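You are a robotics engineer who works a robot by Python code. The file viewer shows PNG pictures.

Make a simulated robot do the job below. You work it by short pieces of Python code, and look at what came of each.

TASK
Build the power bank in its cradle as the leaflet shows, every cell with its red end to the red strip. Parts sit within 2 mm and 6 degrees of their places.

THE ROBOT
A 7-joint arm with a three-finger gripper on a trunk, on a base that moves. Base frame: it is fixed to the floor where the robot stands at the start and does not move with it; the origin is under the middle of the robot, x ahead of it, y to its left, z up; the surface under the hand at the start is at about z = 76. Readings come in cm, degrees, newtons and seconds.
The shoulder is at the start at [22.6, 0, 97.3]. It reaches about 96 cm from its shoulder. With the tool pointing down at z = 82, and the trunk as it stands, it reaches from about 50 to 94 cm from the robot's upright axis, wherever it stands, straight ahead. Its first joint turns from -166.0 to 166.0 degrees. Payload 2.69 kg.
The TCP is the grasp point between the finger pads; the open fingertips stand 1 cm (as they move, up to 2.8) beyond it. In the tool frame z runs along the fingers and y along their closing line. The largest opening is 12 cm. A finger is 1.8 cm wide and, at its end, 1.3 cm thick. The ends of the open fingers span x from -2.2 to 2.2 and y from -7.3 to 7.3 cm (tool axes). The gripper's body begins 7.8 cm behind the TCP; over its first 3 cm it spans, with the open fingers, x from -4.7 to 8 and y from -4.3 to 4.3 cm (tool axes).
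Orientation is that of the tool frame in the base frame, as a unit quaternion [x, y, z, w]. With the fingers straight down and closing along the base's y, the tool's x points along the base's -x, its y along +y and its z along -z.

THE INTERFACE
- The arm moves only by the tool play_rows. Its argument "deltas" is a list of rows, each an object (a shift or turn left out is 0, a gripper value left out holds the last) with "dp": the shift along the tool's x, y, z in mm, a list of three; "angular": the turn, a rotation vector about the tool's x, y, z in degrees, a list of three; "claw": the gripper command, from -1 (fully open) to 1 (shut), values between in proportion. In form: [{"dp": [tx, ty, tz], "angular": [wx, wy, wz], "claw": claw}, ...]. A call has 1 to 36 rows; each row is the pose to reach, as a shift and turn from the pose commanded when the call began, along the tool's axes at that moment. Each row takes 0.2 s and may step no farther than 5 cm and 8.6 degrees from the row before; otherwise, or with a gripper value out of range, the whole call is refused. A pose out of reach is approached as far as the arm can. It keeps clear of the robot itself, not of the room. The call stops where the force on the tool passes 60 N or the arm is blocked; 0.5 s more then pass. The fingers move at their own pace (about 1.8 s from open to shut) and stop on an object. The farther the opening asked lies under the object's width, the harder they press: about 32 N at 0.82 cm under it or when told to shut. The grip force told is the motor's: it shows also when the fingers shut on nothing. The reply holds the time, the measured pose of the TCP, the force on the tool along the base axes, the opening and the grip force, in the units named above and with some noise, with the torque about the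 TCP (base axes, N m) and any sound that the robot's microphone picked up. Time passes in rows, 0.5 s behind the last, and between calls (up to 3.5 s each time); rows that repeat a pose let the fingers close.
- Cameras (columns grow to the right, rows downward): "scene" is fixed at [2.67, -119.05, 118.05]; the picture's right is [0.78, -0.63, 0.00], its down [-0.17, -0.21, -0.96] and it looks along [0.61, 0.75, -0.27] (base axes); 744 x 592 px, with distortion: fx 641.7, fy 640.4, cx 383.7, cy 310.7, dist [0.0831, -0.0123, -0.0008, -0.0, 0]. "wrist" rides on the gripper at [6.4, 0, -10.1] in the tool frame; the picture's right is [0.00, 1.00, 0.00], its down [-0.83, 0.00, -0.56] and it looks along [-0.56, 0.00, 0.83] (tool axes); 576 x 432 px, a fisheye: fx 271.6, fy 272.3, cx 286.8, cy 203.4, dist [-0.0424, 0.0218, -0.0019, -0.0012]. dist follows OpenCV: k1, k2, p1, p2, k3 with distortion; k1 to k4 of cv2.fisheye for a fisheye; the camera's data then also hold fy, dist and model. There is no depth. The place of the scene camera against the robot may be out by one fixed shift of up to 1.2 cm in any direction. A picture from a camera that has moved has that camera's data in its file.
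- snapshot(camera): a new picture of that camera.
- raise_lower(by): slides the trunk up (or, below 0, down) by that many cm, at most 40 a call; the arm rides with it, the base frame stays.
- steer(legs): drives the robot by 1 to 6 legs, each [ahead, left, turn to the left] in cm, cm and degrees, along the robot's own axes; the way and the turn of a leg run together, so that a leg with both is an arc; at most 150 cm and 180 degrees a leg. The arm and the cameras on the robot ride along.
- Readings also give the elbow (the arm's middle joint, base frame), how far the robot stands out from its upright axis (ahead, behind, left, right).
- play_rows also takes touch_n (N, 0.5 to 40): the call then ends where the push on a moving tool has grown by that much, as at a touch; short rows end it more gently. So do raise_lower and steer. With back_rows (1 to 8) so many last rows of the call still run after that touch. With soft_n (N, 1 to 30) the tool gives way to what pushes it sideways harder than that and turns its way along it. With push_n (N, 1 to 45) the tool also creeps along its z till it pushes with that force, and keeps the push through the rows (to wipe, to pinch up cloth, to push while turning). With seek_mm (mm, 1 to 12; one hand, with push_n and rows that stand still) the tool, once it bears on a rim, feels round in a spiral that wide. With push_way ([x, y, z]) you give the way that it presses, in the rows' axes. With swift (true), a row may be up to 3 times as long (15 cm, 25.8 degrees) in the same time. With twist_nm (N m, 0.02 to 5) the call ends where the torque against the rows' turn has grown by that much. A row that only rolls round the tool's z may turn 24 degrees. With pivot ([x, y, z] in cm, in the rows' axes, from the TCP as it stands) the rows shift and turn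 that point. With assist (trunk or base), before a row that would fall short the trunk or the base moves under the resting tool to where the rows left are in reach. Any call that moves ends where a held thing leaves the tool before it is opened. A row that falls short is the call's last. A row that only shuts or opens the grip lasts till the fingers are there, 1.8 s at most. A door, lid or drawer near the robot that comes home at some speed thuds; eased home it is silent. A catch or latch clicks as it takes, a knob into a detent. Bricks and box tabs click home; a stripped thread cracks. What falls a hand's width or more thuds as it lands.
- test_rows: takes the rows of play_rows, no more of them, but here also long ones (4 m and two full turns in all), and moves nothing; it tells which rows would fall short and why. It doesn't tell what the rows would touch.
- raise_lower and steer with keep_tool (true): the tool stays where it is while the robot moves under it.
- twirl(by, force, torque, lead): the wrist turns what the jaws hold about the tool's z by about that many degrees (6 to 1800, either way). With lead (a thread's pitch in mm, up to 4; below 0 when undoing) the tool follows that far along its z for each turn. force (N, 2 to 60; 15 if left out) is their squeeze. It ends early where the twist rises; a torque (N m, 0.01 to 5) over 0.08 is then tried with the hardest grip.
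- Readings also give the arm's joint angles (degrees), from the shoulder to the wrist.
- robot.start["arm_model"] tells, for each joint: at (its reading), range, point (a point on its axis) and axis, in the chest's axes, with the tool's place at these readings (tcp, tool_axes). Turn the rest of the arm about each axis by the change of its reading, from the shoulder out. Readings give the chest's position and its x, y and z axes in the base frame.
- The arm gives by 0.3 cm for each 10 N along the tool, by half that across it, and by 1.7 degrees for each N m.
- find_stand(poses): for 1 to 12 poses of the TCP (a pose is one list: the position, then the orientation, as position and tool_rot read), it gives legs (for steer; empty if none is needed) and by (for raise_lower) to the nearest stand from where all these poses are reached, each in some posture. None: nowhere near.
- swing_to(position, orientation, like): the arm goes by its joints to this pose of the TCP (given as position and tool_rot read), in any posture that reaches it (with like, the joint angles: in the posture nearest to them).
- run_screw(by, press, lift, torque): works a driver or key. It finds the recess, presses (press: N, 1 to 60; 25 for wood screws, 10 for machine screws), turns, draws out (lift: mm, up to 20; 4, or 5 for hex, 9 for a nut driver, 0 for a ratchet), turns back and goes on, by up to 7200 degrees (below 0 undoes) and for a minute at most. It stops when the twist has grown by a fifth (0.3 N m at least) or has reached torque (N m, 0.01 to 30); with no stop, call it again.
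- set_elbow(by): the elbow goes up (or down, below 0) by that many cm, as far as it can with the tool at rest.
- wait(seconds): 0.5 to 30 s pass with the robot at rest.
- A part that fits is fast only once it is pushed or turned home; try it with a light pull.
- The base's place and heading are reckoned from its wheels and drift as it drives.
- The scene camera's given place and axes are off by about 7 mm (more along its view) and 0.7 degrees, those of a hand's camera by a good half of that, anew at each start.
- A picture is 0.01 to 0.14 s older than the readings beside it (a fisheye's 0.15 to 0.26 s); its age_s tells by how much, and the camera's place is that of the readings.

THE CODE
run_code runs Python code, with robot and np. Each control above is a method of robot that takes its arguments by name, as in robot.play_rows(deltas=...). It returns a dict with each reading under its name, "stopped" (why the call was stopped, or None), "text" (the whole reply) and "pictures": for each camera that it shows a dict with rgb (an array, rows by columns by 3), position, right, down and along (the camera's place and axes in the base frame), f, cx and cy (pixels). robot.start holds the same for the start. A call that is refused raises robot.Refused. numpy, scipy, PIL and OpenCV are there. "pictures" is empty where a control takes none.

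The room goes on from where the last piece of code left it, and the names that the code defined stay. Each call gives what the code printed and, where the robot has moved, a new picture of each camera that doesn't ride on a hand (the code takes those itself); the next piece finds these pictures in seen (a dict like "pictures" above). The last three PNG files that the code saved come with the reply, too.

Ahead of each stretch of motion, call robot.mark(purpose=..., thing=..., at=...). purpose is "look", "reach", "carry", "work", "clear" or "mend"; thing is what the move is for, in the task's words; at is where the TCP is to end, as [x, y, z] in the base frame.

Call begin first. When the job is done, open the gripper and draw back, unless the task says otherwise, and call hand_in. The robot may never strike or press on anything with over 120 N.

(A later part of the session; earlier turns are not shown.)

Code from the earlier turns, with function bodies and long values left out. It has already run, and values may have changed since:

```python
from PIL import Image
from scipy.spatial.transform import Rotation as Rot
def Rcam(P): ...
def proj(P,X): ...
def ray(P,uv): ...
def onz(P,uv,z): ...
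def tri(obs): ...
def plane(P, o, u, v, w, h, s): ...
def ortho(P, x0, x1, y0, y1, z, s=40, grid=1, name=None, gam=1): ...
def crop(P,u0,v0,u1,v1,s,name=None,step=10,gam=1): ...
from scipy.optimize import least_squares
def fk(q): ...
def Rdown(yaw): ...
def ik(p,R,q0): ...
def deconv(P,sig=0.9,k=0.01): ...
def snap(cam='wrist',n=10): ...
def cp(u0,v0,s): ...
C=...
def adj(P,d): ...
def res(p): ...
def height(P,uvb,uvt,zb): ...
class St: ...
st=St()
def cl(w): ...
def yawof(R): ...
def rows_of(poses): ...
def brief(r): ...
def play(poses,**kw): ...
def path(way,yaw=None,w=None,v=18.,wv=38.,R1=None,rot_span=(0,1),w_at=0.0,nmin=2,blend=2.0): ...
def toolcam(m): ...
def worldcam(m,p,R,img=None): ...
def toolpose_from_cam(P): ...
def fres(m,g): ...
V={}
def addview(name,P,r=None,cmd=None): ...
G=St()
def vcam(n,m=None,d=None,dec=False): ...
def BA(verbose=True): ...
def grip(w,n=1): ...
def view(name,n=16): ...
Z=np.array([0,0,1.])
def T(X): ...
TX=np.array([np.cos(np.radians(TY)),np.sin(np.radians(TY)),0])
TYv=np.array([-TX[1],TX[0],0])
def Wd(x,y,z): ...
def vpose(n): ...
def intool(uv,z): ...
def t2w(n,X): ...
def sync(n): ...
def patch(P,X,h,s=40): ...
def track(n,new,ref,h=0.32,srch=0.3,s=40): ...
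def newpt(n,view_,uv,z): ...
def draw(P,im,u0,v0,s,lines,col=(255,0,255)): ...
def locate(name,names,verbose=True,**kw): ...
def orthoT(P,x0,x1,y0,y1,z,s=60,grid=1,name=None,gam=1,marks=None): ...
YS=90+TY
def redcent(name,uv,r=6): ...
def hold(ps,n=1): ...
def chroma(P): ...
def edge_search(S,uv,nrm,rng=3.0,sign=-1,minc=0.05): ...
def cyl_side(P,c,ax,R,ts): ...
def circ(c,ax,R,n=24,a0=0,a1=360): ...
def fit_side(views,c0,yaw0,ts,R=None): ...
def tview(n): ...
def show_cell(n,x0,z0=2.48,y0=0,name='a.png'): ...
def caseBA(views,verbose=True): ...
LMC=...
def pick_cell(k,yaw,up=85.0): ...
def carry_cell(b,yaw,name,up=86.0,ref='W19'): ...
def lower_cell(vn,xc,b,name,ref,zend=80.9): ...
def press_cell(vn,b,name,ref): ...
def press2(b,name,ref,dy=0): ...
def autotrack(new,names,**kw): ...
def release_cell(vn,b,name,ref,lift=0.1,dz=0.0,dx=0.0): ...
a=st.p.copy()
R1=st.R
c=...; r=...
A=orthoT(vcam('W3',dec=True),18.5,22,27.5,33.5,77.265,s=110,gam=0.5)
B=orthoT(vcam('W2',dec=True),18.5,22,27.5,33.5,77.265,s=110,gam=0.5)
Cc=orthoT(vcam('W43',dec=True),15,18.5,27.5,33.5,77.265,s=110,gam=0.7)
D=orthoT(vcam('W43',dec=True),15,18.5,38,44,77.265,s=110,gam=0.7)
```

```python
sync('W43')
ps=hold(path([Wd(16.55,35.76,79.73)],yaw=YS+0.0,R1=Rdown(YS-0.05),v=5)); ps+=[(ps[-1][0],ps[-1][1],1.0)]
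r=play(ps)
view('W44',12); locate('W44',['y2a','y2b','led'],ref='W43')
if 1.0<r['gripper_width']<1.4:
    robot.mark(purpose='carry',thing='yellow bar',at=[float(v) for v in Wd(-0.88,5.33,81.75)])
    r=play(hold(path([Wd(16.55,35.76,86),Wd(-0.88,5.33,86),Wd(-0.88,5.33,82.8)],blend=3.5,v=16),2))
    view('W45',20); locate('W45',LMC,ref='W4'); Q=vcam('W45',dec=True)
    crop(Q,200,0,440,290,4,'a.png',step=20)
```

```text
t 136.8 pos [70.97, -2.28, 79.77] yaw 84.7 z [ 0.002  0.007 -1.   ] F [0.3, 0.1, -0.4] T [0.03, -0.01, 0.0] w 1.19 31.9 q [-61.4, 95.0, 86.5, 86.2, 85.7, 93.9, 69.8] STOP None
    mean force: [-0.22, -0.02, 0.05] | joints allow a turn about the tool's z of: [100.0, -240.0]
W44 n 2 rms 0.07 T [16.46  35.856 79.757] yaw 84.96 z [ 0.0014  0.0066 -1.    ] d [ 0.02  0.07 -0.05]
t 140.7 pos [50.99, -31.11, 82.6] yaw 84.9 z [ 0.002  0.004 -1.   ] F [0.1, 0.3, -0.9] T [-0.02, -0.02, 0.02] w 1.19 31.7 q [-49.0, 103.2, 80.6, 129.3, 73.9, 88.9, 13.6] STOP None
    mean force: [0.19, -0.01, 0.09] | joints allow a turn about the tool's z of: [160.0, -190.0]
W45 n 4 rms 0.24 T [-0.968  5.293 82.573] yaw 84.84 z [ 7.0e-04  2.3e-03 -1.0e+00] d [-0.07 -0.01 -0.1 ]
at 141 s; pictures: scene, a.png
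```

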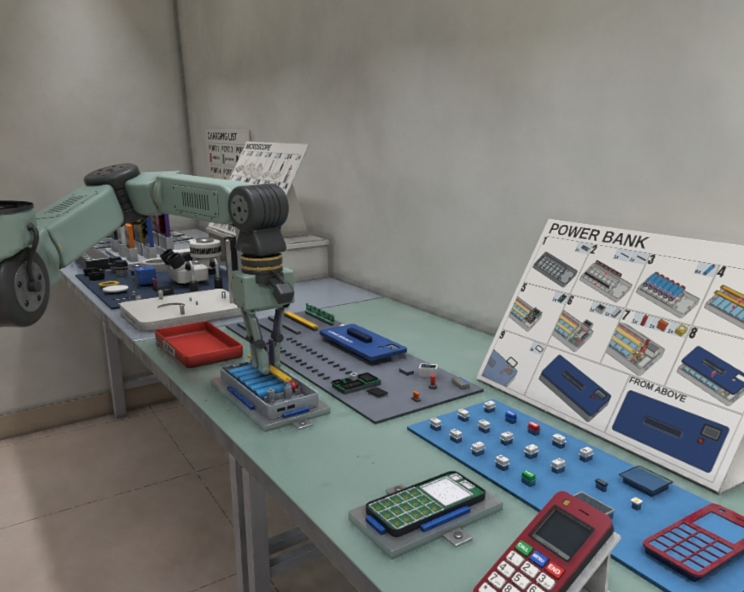

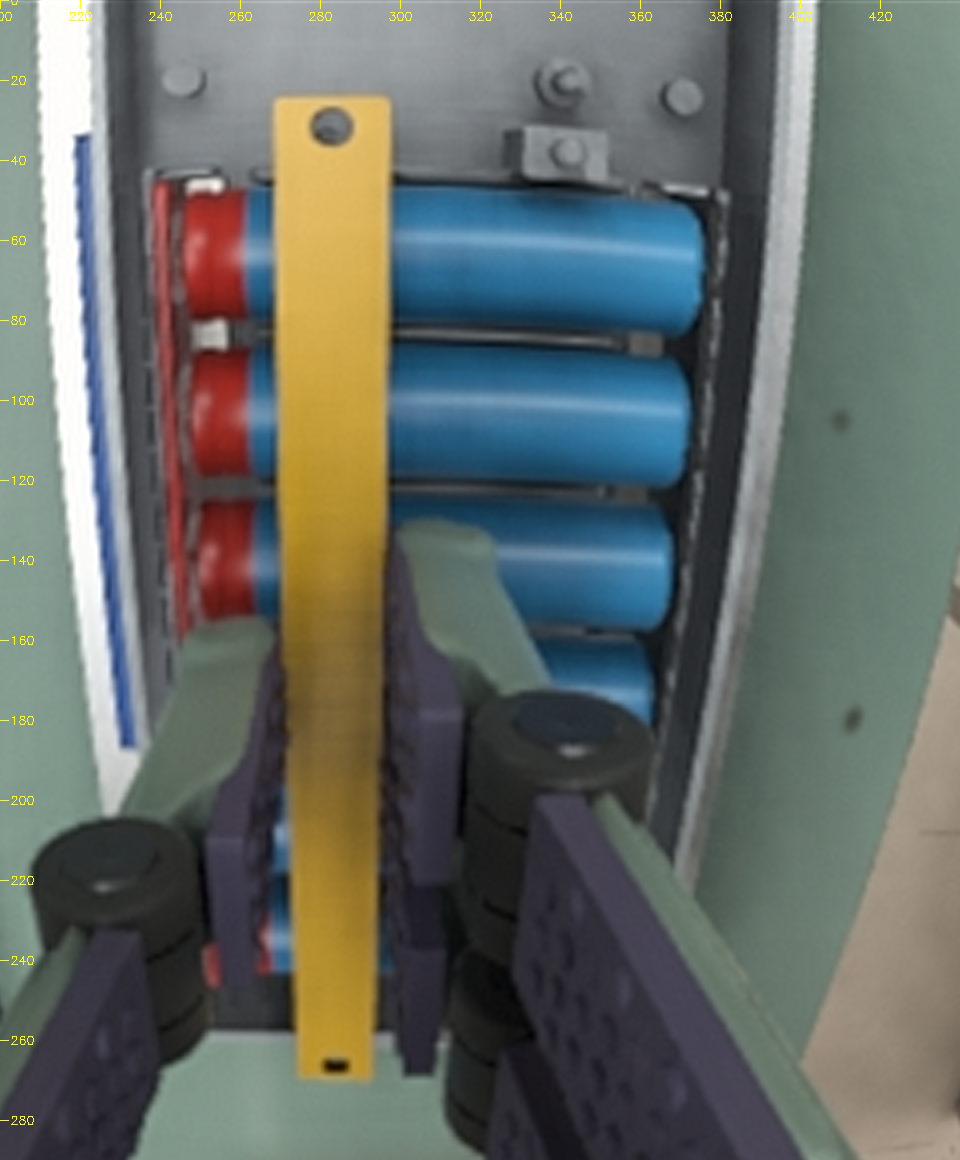

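```python
def lum(P): return P['raw'].astype(float).mean(2)
def grn(P): im=P['raw'].astype(float); return (im[...,1]-(im[...,0]+im[...,2])/2)
def line_fit(P,x,ys,z,S=None,sign=0,rng=3):
    X=np.array([Wd(x,y,z) for y in ys]); uv=proj(P,X); n=proj(P,X+0.01*TX)-uv; n/=np.linalg.norm(n,axis=1)[:,None]
    q,ok=edge_search(lum(P) if S is None else S,uv,n,rng,sign,1.0); t=T(onz(P,q[ok],z)); k=np.polyfit(t[:,1],t[:,0],1)
    return 'x(0)=%.3f x(11)=%.3f slope %.2f deg n=%d sd %.3f'%(k[1],k[1]+11*k[0],np.degrees(k[0]),ok.sum(),np.std(t[:,0]-np.polyval(k,t[:,1])))
for n in ('W4','W5','W7','W45'): print(n,line_fit(vcam(n),-6.5,np.linspace(-3,7.5,22),79.05,sign=1))
def darkcent(name,uv,r=6):
    im=lum(V[name]['img']); u,v=uv
    for it in range(3):
        u0,v0=int(round(u))-r,int(round(v))-r; p=im[v0:v0+2*r+1,u0:u0+2*r+1]
        yy,xx=np.mgrid[v0:v0+2*r+1,u0:u0+2*r+1]
        w=np.clip(np.percentile(p,75)-p-0.2*(p.max()-p.min()),0,None)*(np.hypot(xx-u,yy-v)<r)
        u,v=(w*xx).sum()/w.sum(),(w*yy).sum()/w.sum()
    return (u,v)
a=crop(Q,265,15,301,48,16,gam=0.8); b=crop(Q,266,245,302,278,16,gam=0.8); Image.fromarray(np.hstack([a,b])).save('a.png')
h1=(282.9,31.6); h2=darkcent('W45',(283.8,266.3),4); print(h2)
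for z in (2.42,2.49,2.56): H=intool([h1,h2],z); print(z,H.round(3).tolist(),np.linalg.norm(H[0]-H[1]).round(3),T(t2w('W45',H)).tolist())
print(T(G.X['pinA']),T(G.X['pinD']))
```

```text
W4 x(0)=-6.562 x(11)=-6.386 slope 0.92 deg n=22 sd 0.035
W5 x(0)=-6.452 x(11)=-6.419 slope 0.17 deg n=22 sd 0.005
W7 x(0)=-6.453 x(11)=-6.439 slope 0.07 deg n=22 sd 0.005
W45 x(0)=-6.428 x(11)=-6.384 slope 0.23 deg n=7 sd 0.011
(np.float64(283.84113396195147), np.float64(266.4662872360886))
2.42 [[6.916, -0.03, 2.42], [-6.713, -0.051, 2.42]] 13.628 [[-0.937, -1.617, 80.137], [-0.915, 12.011, 80.169]]
2.49 [[6.919, -0.031, 2.49], [-6.789, -0.052, 2.49]] 13.708 [[-0.936, -1.62, 80.067], [-0.914, 12.088, 80.099]]
2.56 [[6.922, -0.032, 2.56], [-6.865, -0.054, 2.56]] 13.787 [[-0.935, -1.623, 79.997], [-0.913, 12.164, 80.03]]
[[-0.855 -1.432 79.227]] [[-0.895 12.09  79.231]]
at 141 s; pictures: a.png
```

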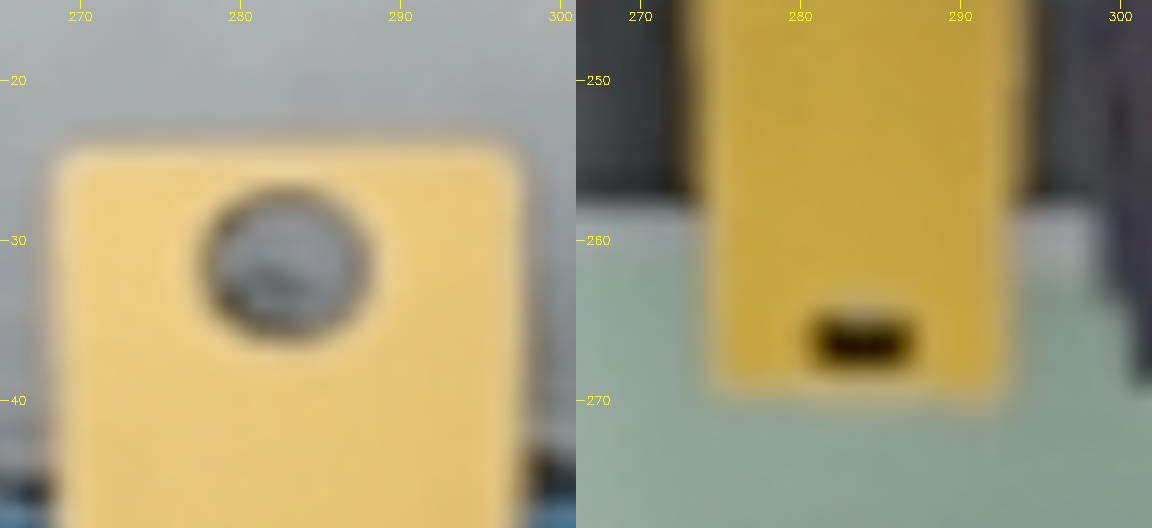

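```python
sync('W45'); R1=Rot.from_euler('z',0.08,degrees=True).as_matrix()@st.R
a=st.p+0.065*TX+0.185*TYv
r=play([(a-Z*d,R1,None) for d in (0.0,0.1,0.25,0.4,0.55,0.7,0.82,0.92)],touch_n=3)
view('W46',20); locate('W46',LMC,ref='W45'); Q=vcam('W46',dec=True)
a=crop(Q,265,15,301,48,16,gam=0.8); b=crop(Q,266,245,302,278,16,gam=0.8); Image.fromarray(np.hstack([a,b])).save('a.png')
print(T(t2w('W46',intool([(282.8,31.6),(283.8,266)],2.42))))
S3=snap('scene',16); crop(deconv(S3,0.7,0.015),215,345,320,420,11,'b.png',gam=0.8)
```

```text
t 143.1 pos [51.03, -30.91, 81.94] yaw 84.9 z [ 0.003  0.003 -1.   ] F [0.2, -0.9, 1.4] T [-0.01, -0.05, -0.03] w 1.19 31.8 q [-49.2, 102.7, 81.7, 129.7, 75.1, 88.3, 13.6] STOP stopped in row 8: the force on the tool changed by as much as was asked; the commanded pose now lies on the row's line, as far along as the tool got
    joints allow a turn about the tool's z of: [160.0, -190.0] | stopped in row 8: the force on the tool changed by as much as was asked; the commanded pose now lies on the row's line, as far along as the tool got
W46 n 4 rms 0.19 T [-0.912  5.446 81.804] yaw 84.87 z [ 0.0017  0.0016 -1.    ] d [-0.06 -0.05 -0.12]
[[-0.872 -1.466 79.373]
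 [-0.857 12.118 79.396]]
at 143 s; pictures: scene, a.png, b.png
```

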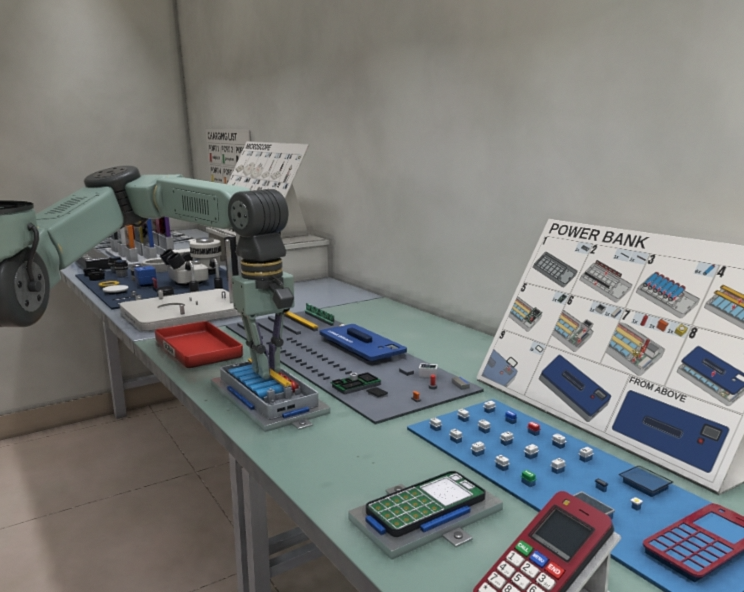

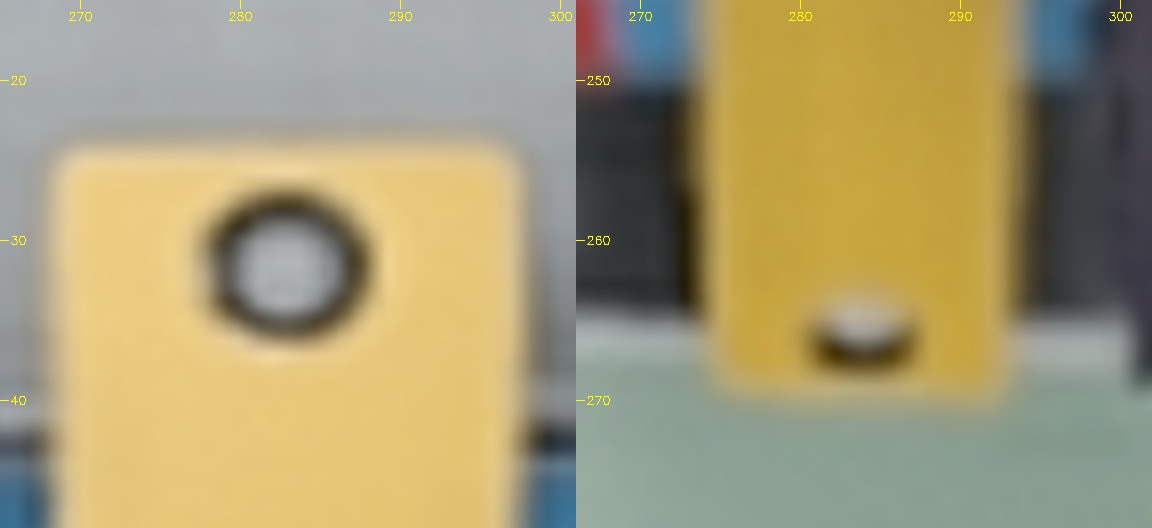

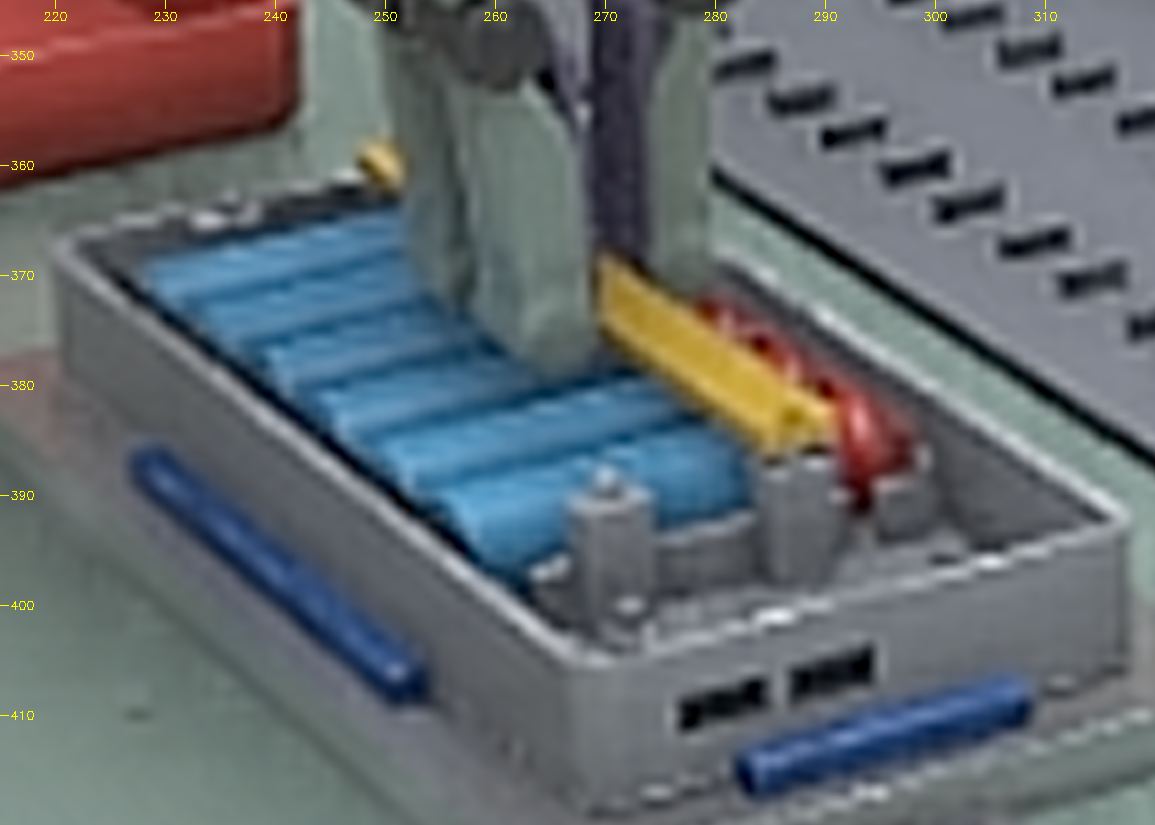

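```python
sync('W46'); R1=st.R; a=st.p.copy()
robot.mark(purpose='work',thing='yellow bar',at=[float(v) for v in a-0.15*Z])
r=play([(a-Z*d,R1,None) for d in (0.15,0.3,0.45,0.6,0.7)],touch_n=22)
view('W47',20); locate('W47',LMC,ref='W45'); Q=vcam('W47',dec=True)
a=crop(Q,265,15,301,48,16,gam=0.8); b=crop(Q,266,245,302,278,16,gam=0.8); Image.fromarray(np.hstack([a,b])).save('a.png')
S3=snap('scene',16); crop(deconv(S3,0.7,0.015),215,345,320,420,11,'b.png',gam=0.8)
```

```text
t 144.3 pos [51.03, -30.91, 81.91] yaw 84.9 z [ 0.001  0.001 -1.   ] F [0.7, 1.5, 17.4] T [0.06, 0.11, -0.06] w 1.19 31.9 q [-49.1, 102.6, 81.9, 129.6, 75.2, 88.2, 13.8] STOP None
    joints allow a turn about the tool's z of: [160.0, -190.0]
W47 n 4 rms 0.20 T [-0.913  5.452 81.779] yaw 84.89 z [ 3.e-04  5.e-04 -1.e+00] d [-0.07 -0.05 -0.12]
at 144 s; pictures: scene, a.png, b.png
```

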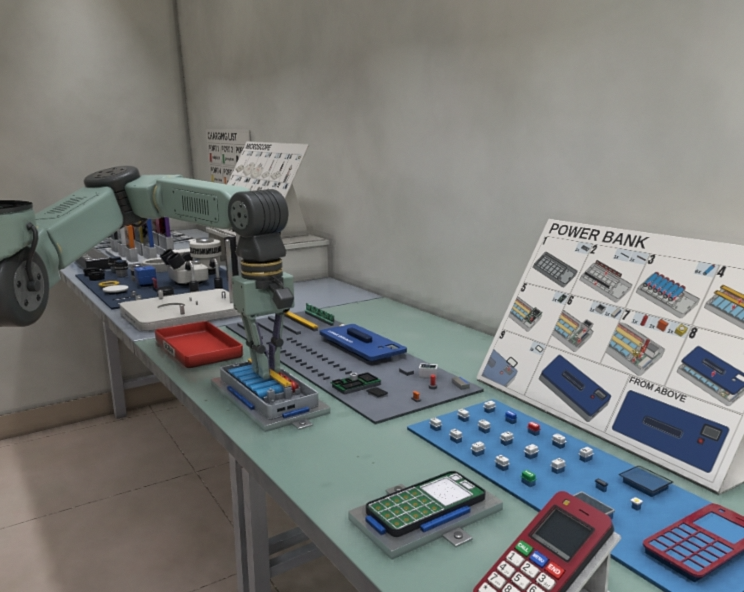

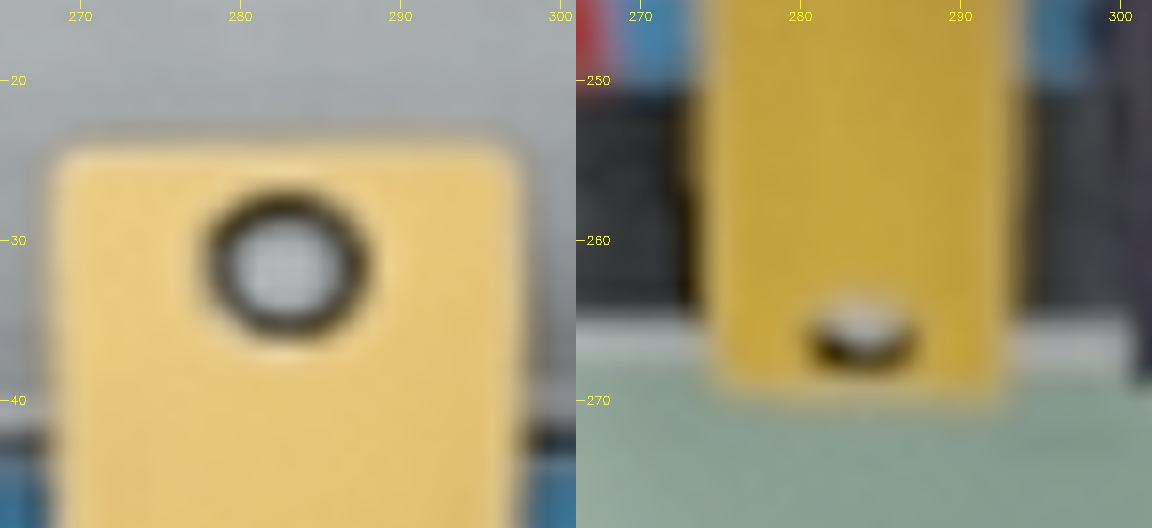

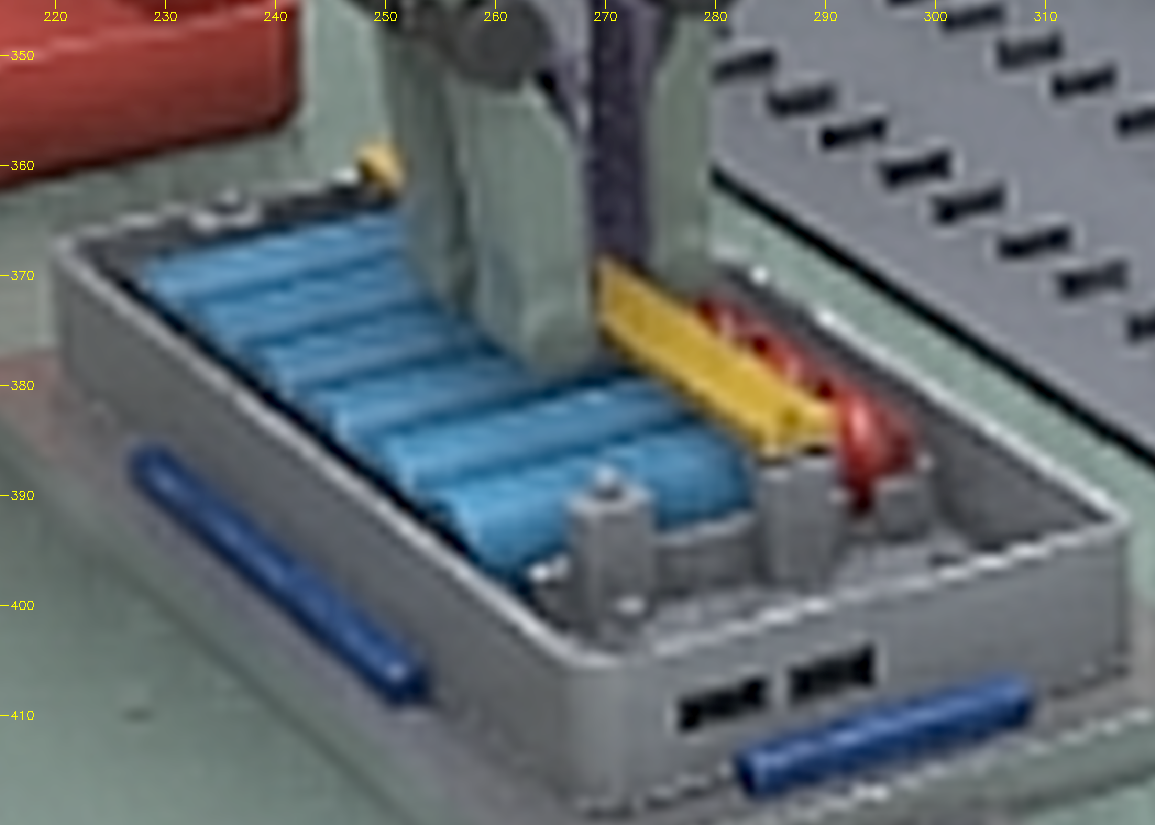

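```python
robot.mark(purpose='clear',thing='yellow bar',at=[float(v) for v in st.p+3*Z])
a=st.p+0.68*Z
r=play([(a-0.3*Z,st.R,None),(a,st.R,None),(a,st.R,cl(2.2))])
st.p=st.p+np.array([0.05,0.0,0.08])
g=Wd(20.56,35.76,79.73)
robot.mark(purpose='reach',thing='yellow bar',at=[float(v) for v in g])
s=st.p.copy(); s[2]=85.5
r=play(hold(path([s,Wd(20.56,35.76,85.5),Wd(20.56,35.76,81.3)],yaw=YS,R1=Rdown(YS),blend=3,v=17),2))
view('W48',20); locate('W48',['y2a','y2b','led'],ref='W43'); Q=vcam('W48',dec=True)
crop(Q,150,0,400,290,3,'a.png',step=20)
S3=snap('scene',16); crop(deconv(S3,0.7,0.015),215,345,320,420,11,'b.png',gam=0.8)
```

```text
t 145.2 pos [51.02, -30.93, 81.93] yaw 84.9 z [ 0.004  0.001 -1.   ] F [1.1, -1.5, 1.5] T [0.03, 0.01, -0.04] w 2.22 0.1 q [-49.2, 102.8, 81.6, 129.7, 75.1, 88.3, 13.7] STOP None
    joints allow a turn about the tool's z of: [160.0, -190.0]
t 148.9 pos [74.94, -2.73, 81.25] yaw 84.9 z [ 0.001  0.001 -1.   ] F [-0.1, 0.4, -0.2] T [0.03, -0.02, -0.01] w 2.22 0.1 q [-54.7, 96.6, 87.0, 75.3, 84.5, 94.5, 73.9] STOP None
    mean force: [0.28, 0.21, 0.01] | joints allow a turn about the tool's z of: [90.0, -250.0]
W48 n 2 rms 0.04 T [20.523 35.841 81.161] yaw 85.00 z [ 2.5e-03 -2.0e-04 -1.0e+00] d [ 0.07  0.09 -0.09]
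at 149 s; pictures: scene, a.png, b.png
```

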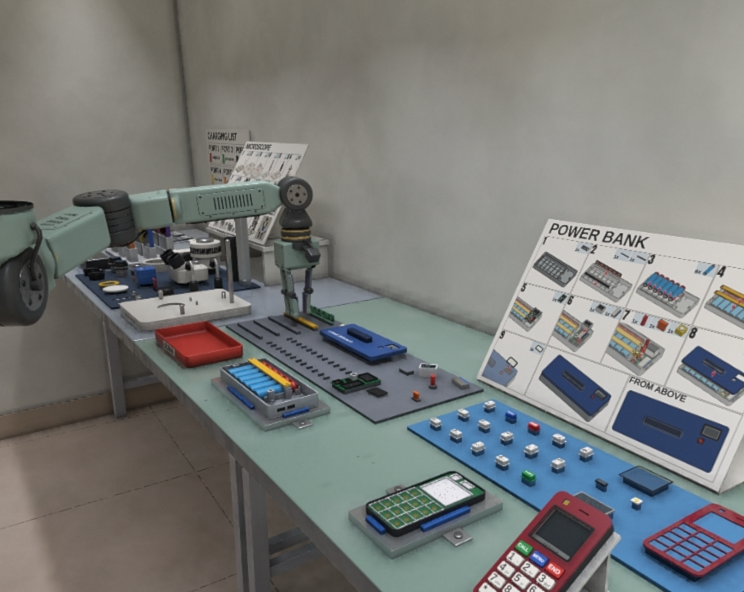

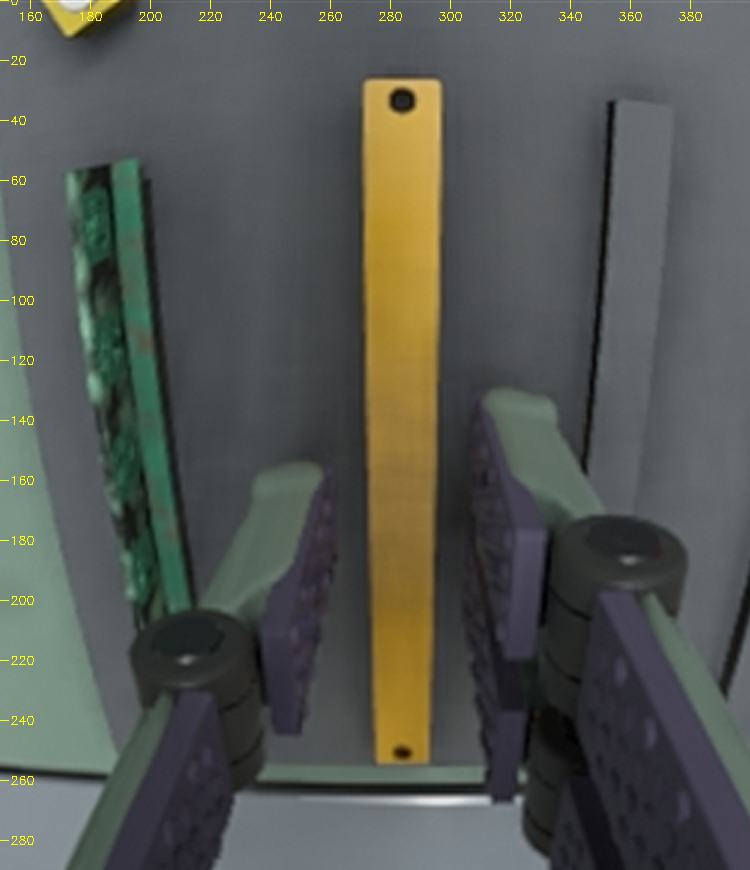

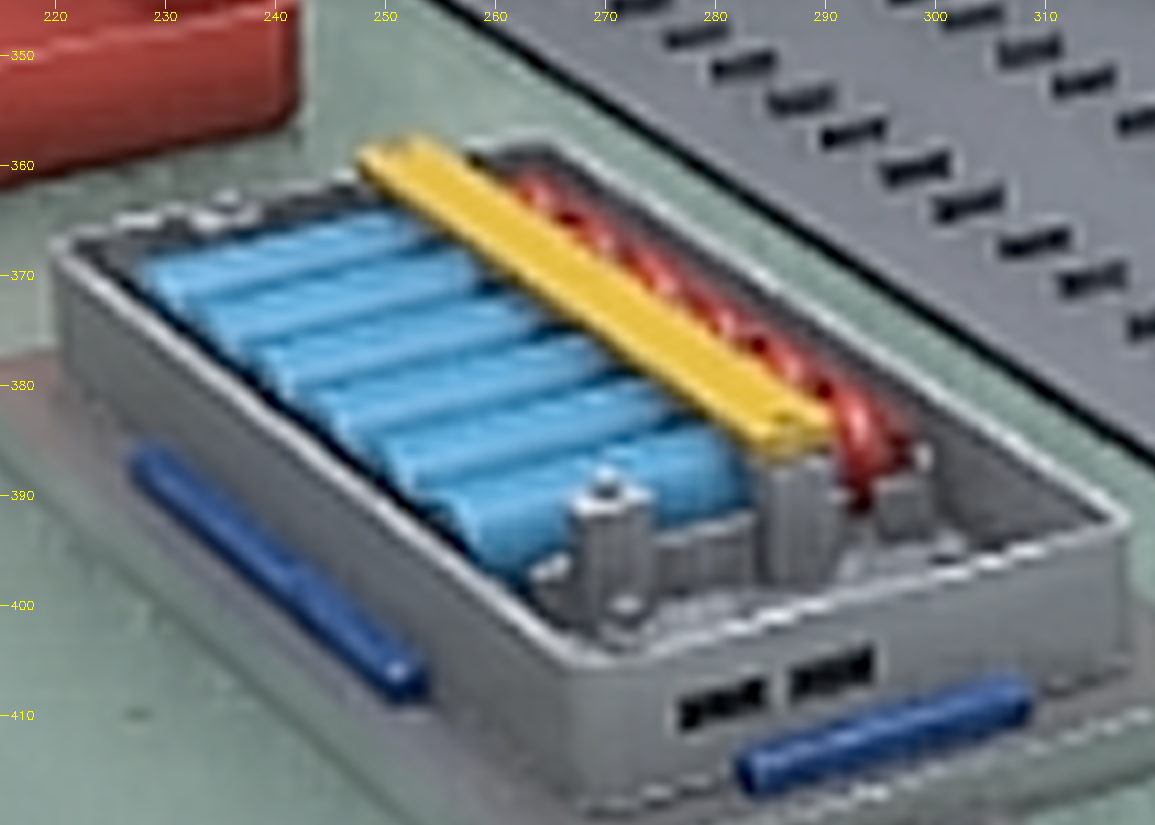

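```python
sync('W48')
ps=hold(path([Wd(20.56,35.76,79.75)],yaw=YS,R1=Rdown(YS),v=5)); ps+=[(ps[-1][0],ps[-1][1],1.0)]
r=play(ps)
if 1.0<r['gripper_width']<1.4:
    robot.mark(purpose='carry',thing='yellow bar',at=[float(v) for v in Wd(-3.66,5.33,81.8)])
    r=play(hold(path([Wd(20.56,35.76,86),Wd(-3.62,5.42,86),Wd(-3.62,5.42,82.9)],blend=3.5,v=16),2))
    view('W49',20); locate('W49',LMC,ref='W10'); Q=vcam('W49',dec=True)
    crop(Q,160,0,400,290,3.5,'b.png',step=20)
    a=crop(Q,265,15,301,48,16,gam=0.8); b=crop(Q,266,245,302,278,16,gam=0.8); Image.fromarray(np.hstack([a,b])).save('a.png')
    print(line_fit(vcam('W49'),1.93,np.linspace(-3,7.5,22),79.05,sign=0),line_fit(vcam('W12'),1.93,np.linspace(-3,7.5,22),79.05,sign=0))
```

```text
t 150.3 pos [75.02, -2.62, 79.86] yaw 84.9 z [ 0.003  0.003 -1.   ] F [1.0, -0.8, 0.1] T [-0.03, 0.02, -0.01] w 1.21 30.0 q [-54.6, 95.7, 87.8, 75.6, 85.3, 93.5, 73.7] STOP None
    mean force: [0.01, -0.01, -0.13] | joints allow a turn about the tool's z of: [90.0, -260.0]
t 154.4 pos [48.1, -30.67, 83.04] yaw 84.9 z [ 0.001  0.001 -1.   ] F [0.0, -0.7, 0.5] T [0.04, 0.01, 0.03] w 1.21 32.2 q [-51.2, 104.8, 78.8, 134.1, 71.8, 87.7, 11.0] STOP None
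    mean force: [0.19, 0.31, 0.01] | joints allow a turn about the tool's z of: [160.0, -190.0]
W49 n 2 rms 0.11 T [-3.755  5.44  82.997] yaw 84.94 z [ 2.e-03  3.e-04 -1.e+00] d [ 0.08 -0.03 -0.1 ]
Traceback (most recent call last):
  File "code66", line 11, in <module>
    print(line_fit(vcam('W49'),1.93,np.linspace(-3,7.5,22),79.05,sign=0),line_fit(vcam('W12'),1.93,np.linspace(-3,7.5,22),79.05,sign=0))
          ~~~~~~~~^^^^^^^^^^^^^^^^^^^^^^^^^^^^^^^^^^^^^^^^^^^^^^^^^^^^^^
  File "code62", line 6, in line_fit
    q,ok=edge_search(lum(P) if S is None else S,uv,n,rng,sign,1.0); t=T(onz(P,q[ok],z)); k=np.polyfit(t[:,1],t[:,0],1)
                                                                                           ~~~~~~~~~~^^^^^^^^^^^^^^^^^
TypeError: expected non-empty vector for x
at 154 s; pictures: scene, b.png, a.png
```

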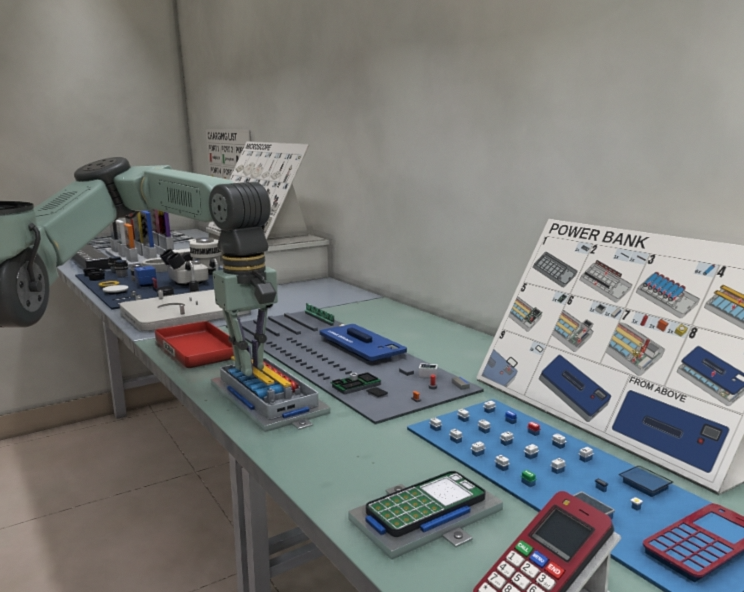

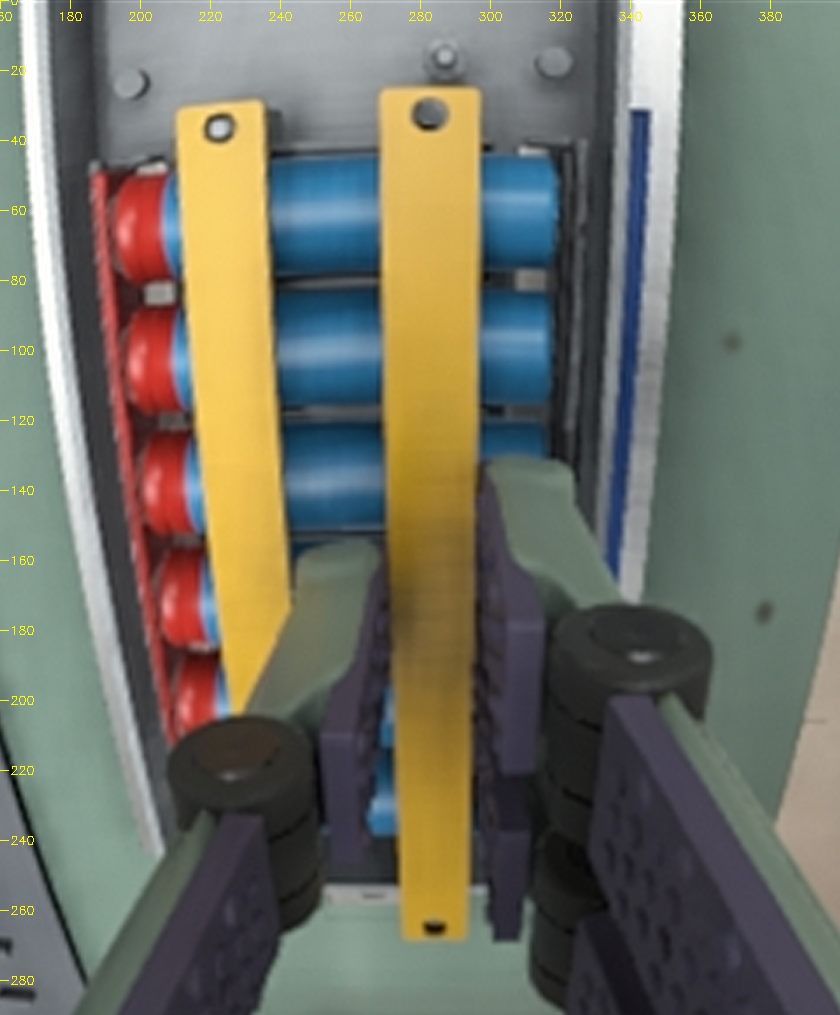

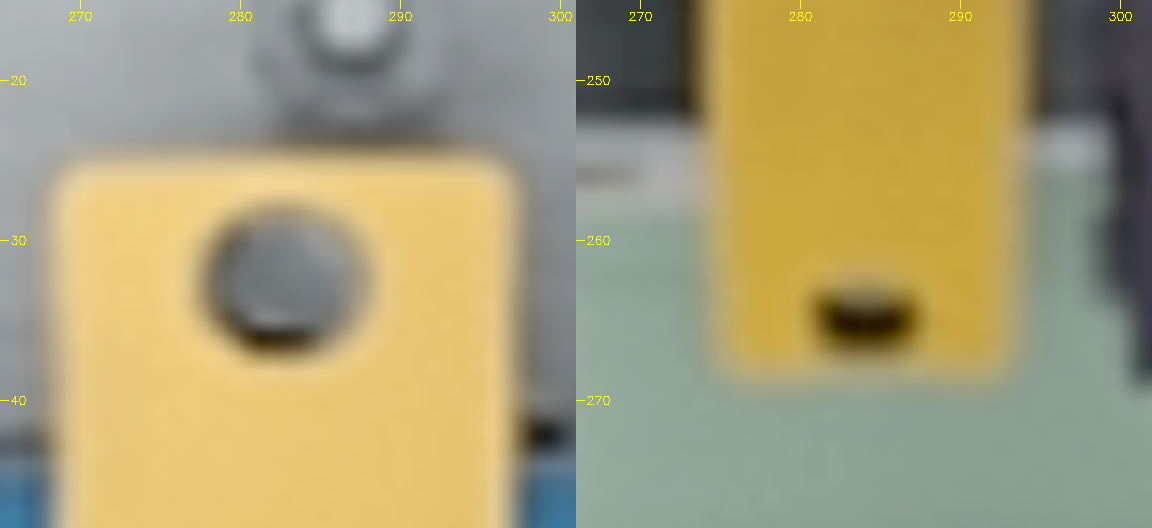

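```python
def relocate(name,names):
    ns=[n for n in names if name in C[n]]; X=np.array([G.X[n] for n in ns]); uv=np.array([C[n][name] for n in ns])
    f=lambda d:np.r_[(proj(vcam(name,None,d),X)-uv).ravel()/0.25,d[:3]/0.1,d[3:]/0.002]
    s=least_squares(f,V[name]['d'],loss='soft_l1'); V[name]['d']=s.x; p,R=vpose(name)
    print(name,ns,'res',(proj(vcam(name),X)-uv).round(1).tolist(),'T',T(p)[0],'yaw %.2f'%yawof(R),'z',R[:,2].round(4))
C['bpin']['W49']=(287.0,16.4); C['pinA']['W49']=(222.6,36.6)
C['so1'].setdefault('W49',(318.3,17.7)); C['so2'].setdefault('W49',(196.9,23.7))
relocate('W49',LMC)
def yel(P): im=P['raw'].astype(float); return (im[...,0]+im[...,1])/2-im[...,2]
P=vcam('W49')
print(line_fit(P,-0.25,np.linspace(-1,8,20),79.35,S=yel(P),sign=-1)); print(line_fit(P,-1.5,np.linspace(-1,6,20),79.35,S=yel(P),sign=1))
H=intool([(282.7,32.6),(284.0,264.6)],2.52); print(H,np.linalg.norm(H[0]-H[1]),T(t2w('W49',H)),T(G.X['pinB']),T(G.X['pinC']))
```

```text
W49 ['pinA', 'bpin', 'so1', 'so2'] res [[0.4, 0.0], [0.1, -0.1], [-0.5, 0.1], [-0.2, -0.1]] T [-3.782  5.438 82.995] yaw 84.97 z [ 2.8e-03  1.0e-04 -1.0e+00]
x(0)=-0.252 x(11)=-0.272 slope -0.10 deg n=20 sd 0.006
x(0)=-1.507 x(11)=-1.464 slope 0.22 deg n=20 sd 0.009
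[[ 6.87403512 -0.04029735  2.52      ]
 [-6.64001041 -0.0413168   2.52      ]] 13.514045568887873 [[-3.72  -1.435 80.473]
 [-3.747 12.079 80.478]] [[-3.65  -1.43  79.272]] [[-3.672 12.096 79.202]]
at 154 s; pictures: none, as the robot has not moved
```

```python
sync('W49'); R1=Rot.from_euler('z',-0.1,degrees=True).as_matrix()@st.R
a=st.p+0.072*TX+0.01*TYv
r=play([(a-Z*d,R1,None) for d in (0.05,0.25,0.5,0.7,0.88,1.03,1.18,1.3)],touch_n=3)
view('W50',20); locate('W50',LMC,ref='W49'); Q=vcam('W50',dec=True)
a=crop(Q,265,15,301,48,16,gam=0.8); b=crop(Q,266,245,302,278,16,gam=0.8); Image.fromarray(np.hstack([a,b])).save('a.png')
print(T(t2w('W50',H)))
S3=snap('scene',16); crop(deconv(S3,0.7,0.015),215,345,320,420,11,'b.png',gam=0.8)
```

```text
t 156.5 pos [48.27, -30.79, 82.1] yaw 84.3 z [ 0.     0.006 -1.   ] F [0.0, 0.0, 0.3] T [-0.01, 0.02, 0.01] w 1.21 32.4 q [-50.9, 104.3, 80.4, 134.3, 73.2, 87.0, 11.1] STOP stopped in row 8: the force on the tool changed by as much as was asked; the commanded pose now lies on the row's line, as far along as the tool got
    joints allow a turn about the tool's z of: [160.0, -190.0] | stopped in row 8: the force on the tool changed by as much as was asked; the commanded pose now lies on the row's line, as far along as the tool got
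W50 n 4 rms 0.32 T [-3.678  5.42  82.046] yaw 84.55 z [ 0.0018  0.0041 -1.    ] d [-0.01 -0.02 -0.04]
[[-3.67  -1.443 79.497]
 [-3.598 12.071 79.555]]
at 156 s; pictures: scene, a.png, b.png
```

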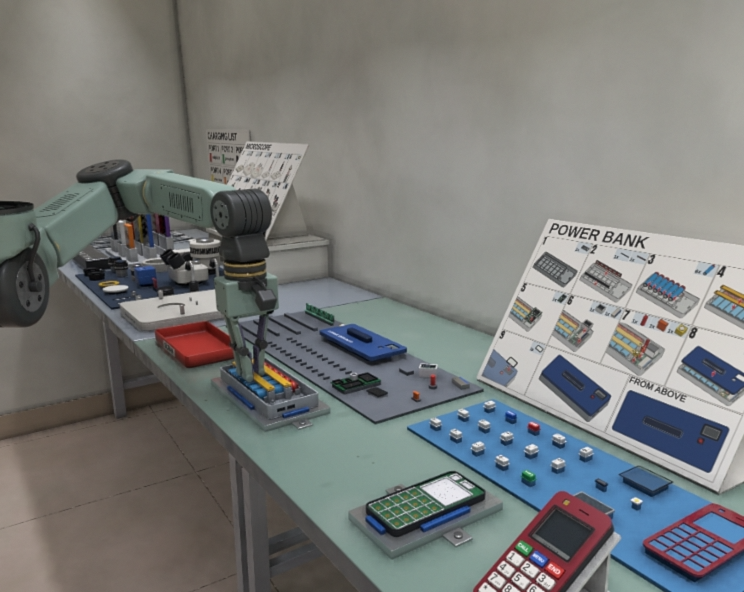

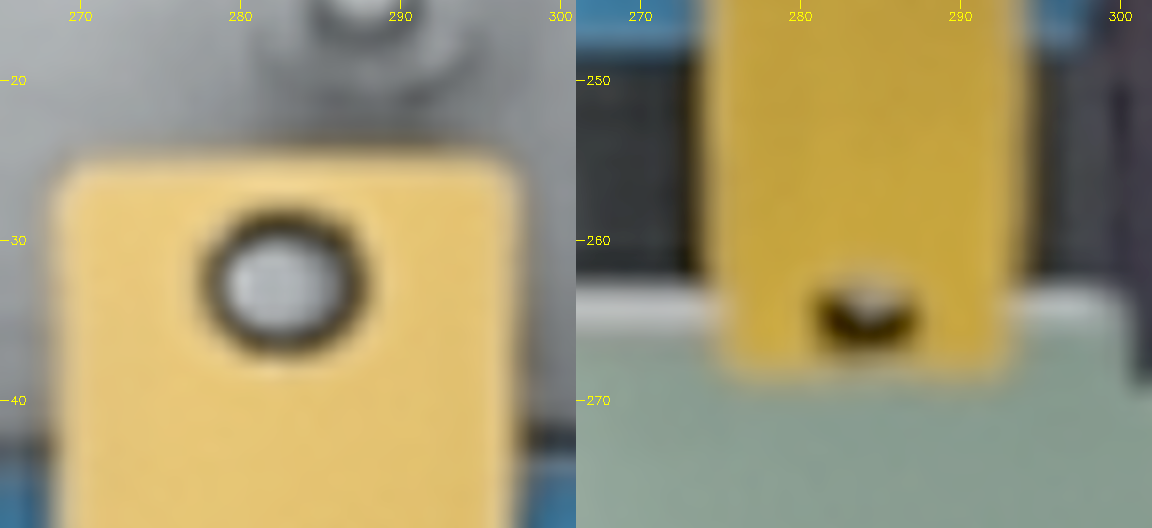

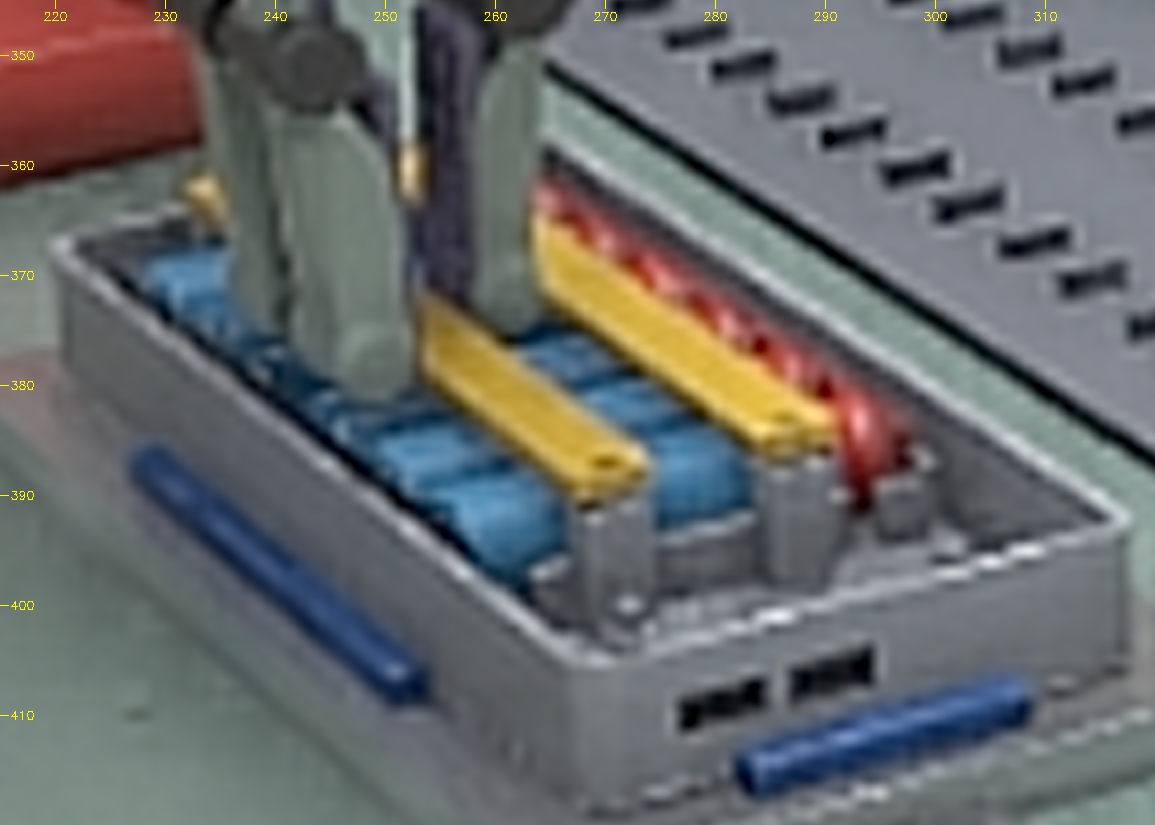

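```python
sync('W50'); R1=Rot.from_euler('z',0.2,degrees=True).as_matrix()@st.R; a=st.p-0.02*TX
robot.mark(purpose='work',thing='yellow bar',at=[float(v) for v in a-0.15*Z])
r=play([(a-Z*d,R1,None) for d in (0.05,0.2,0.35,0.5,0.65,0.75)],touch_n=20)
view('W51',20); locate('W51',LMC,ref='W49'); Q=vcam('W51',dec=True)
a=crop(Q,265,15,301,48,16,gam=0.8); b=crop(Q,266,245,302,278,16,gam=0.8); Image.fromarray(np.hstack([a,b])).save('a.png')
print(T(t2w('W51',H)))
S3=snap('scene',16); crop(deconv(S3,0.7,0.015),215,345,320,420,11,'b.png',gam=0.8)
```

```text
t 157.9 pos [48.12, -30.74, 81.8] yaw 84.3 z [ 0.002  0.004 -1.   ] F [1.4, 0.5, 13.8] T [0.02, 0.01, 0.01] w 1.21 32.0 q [-50.9, 104.1, 80.8, 134.5, 73.7, 86.7, 11.0] STOP None
    joints allow a turn about the tool's z of: [160.0, -190.0] | heard: snap
W51 n 4 rms 0.25 T [-3.701  5.436 81.834] yaw 84.62 z [ 0.0037  0.0019 -1.    ] d [ 0.02  0.02 -0.02]
[[-3.679 -1.432 79.299]
 [-3.625 12.082 79.329]]
at 158 s; pictures: scene, a.png, b.png
```

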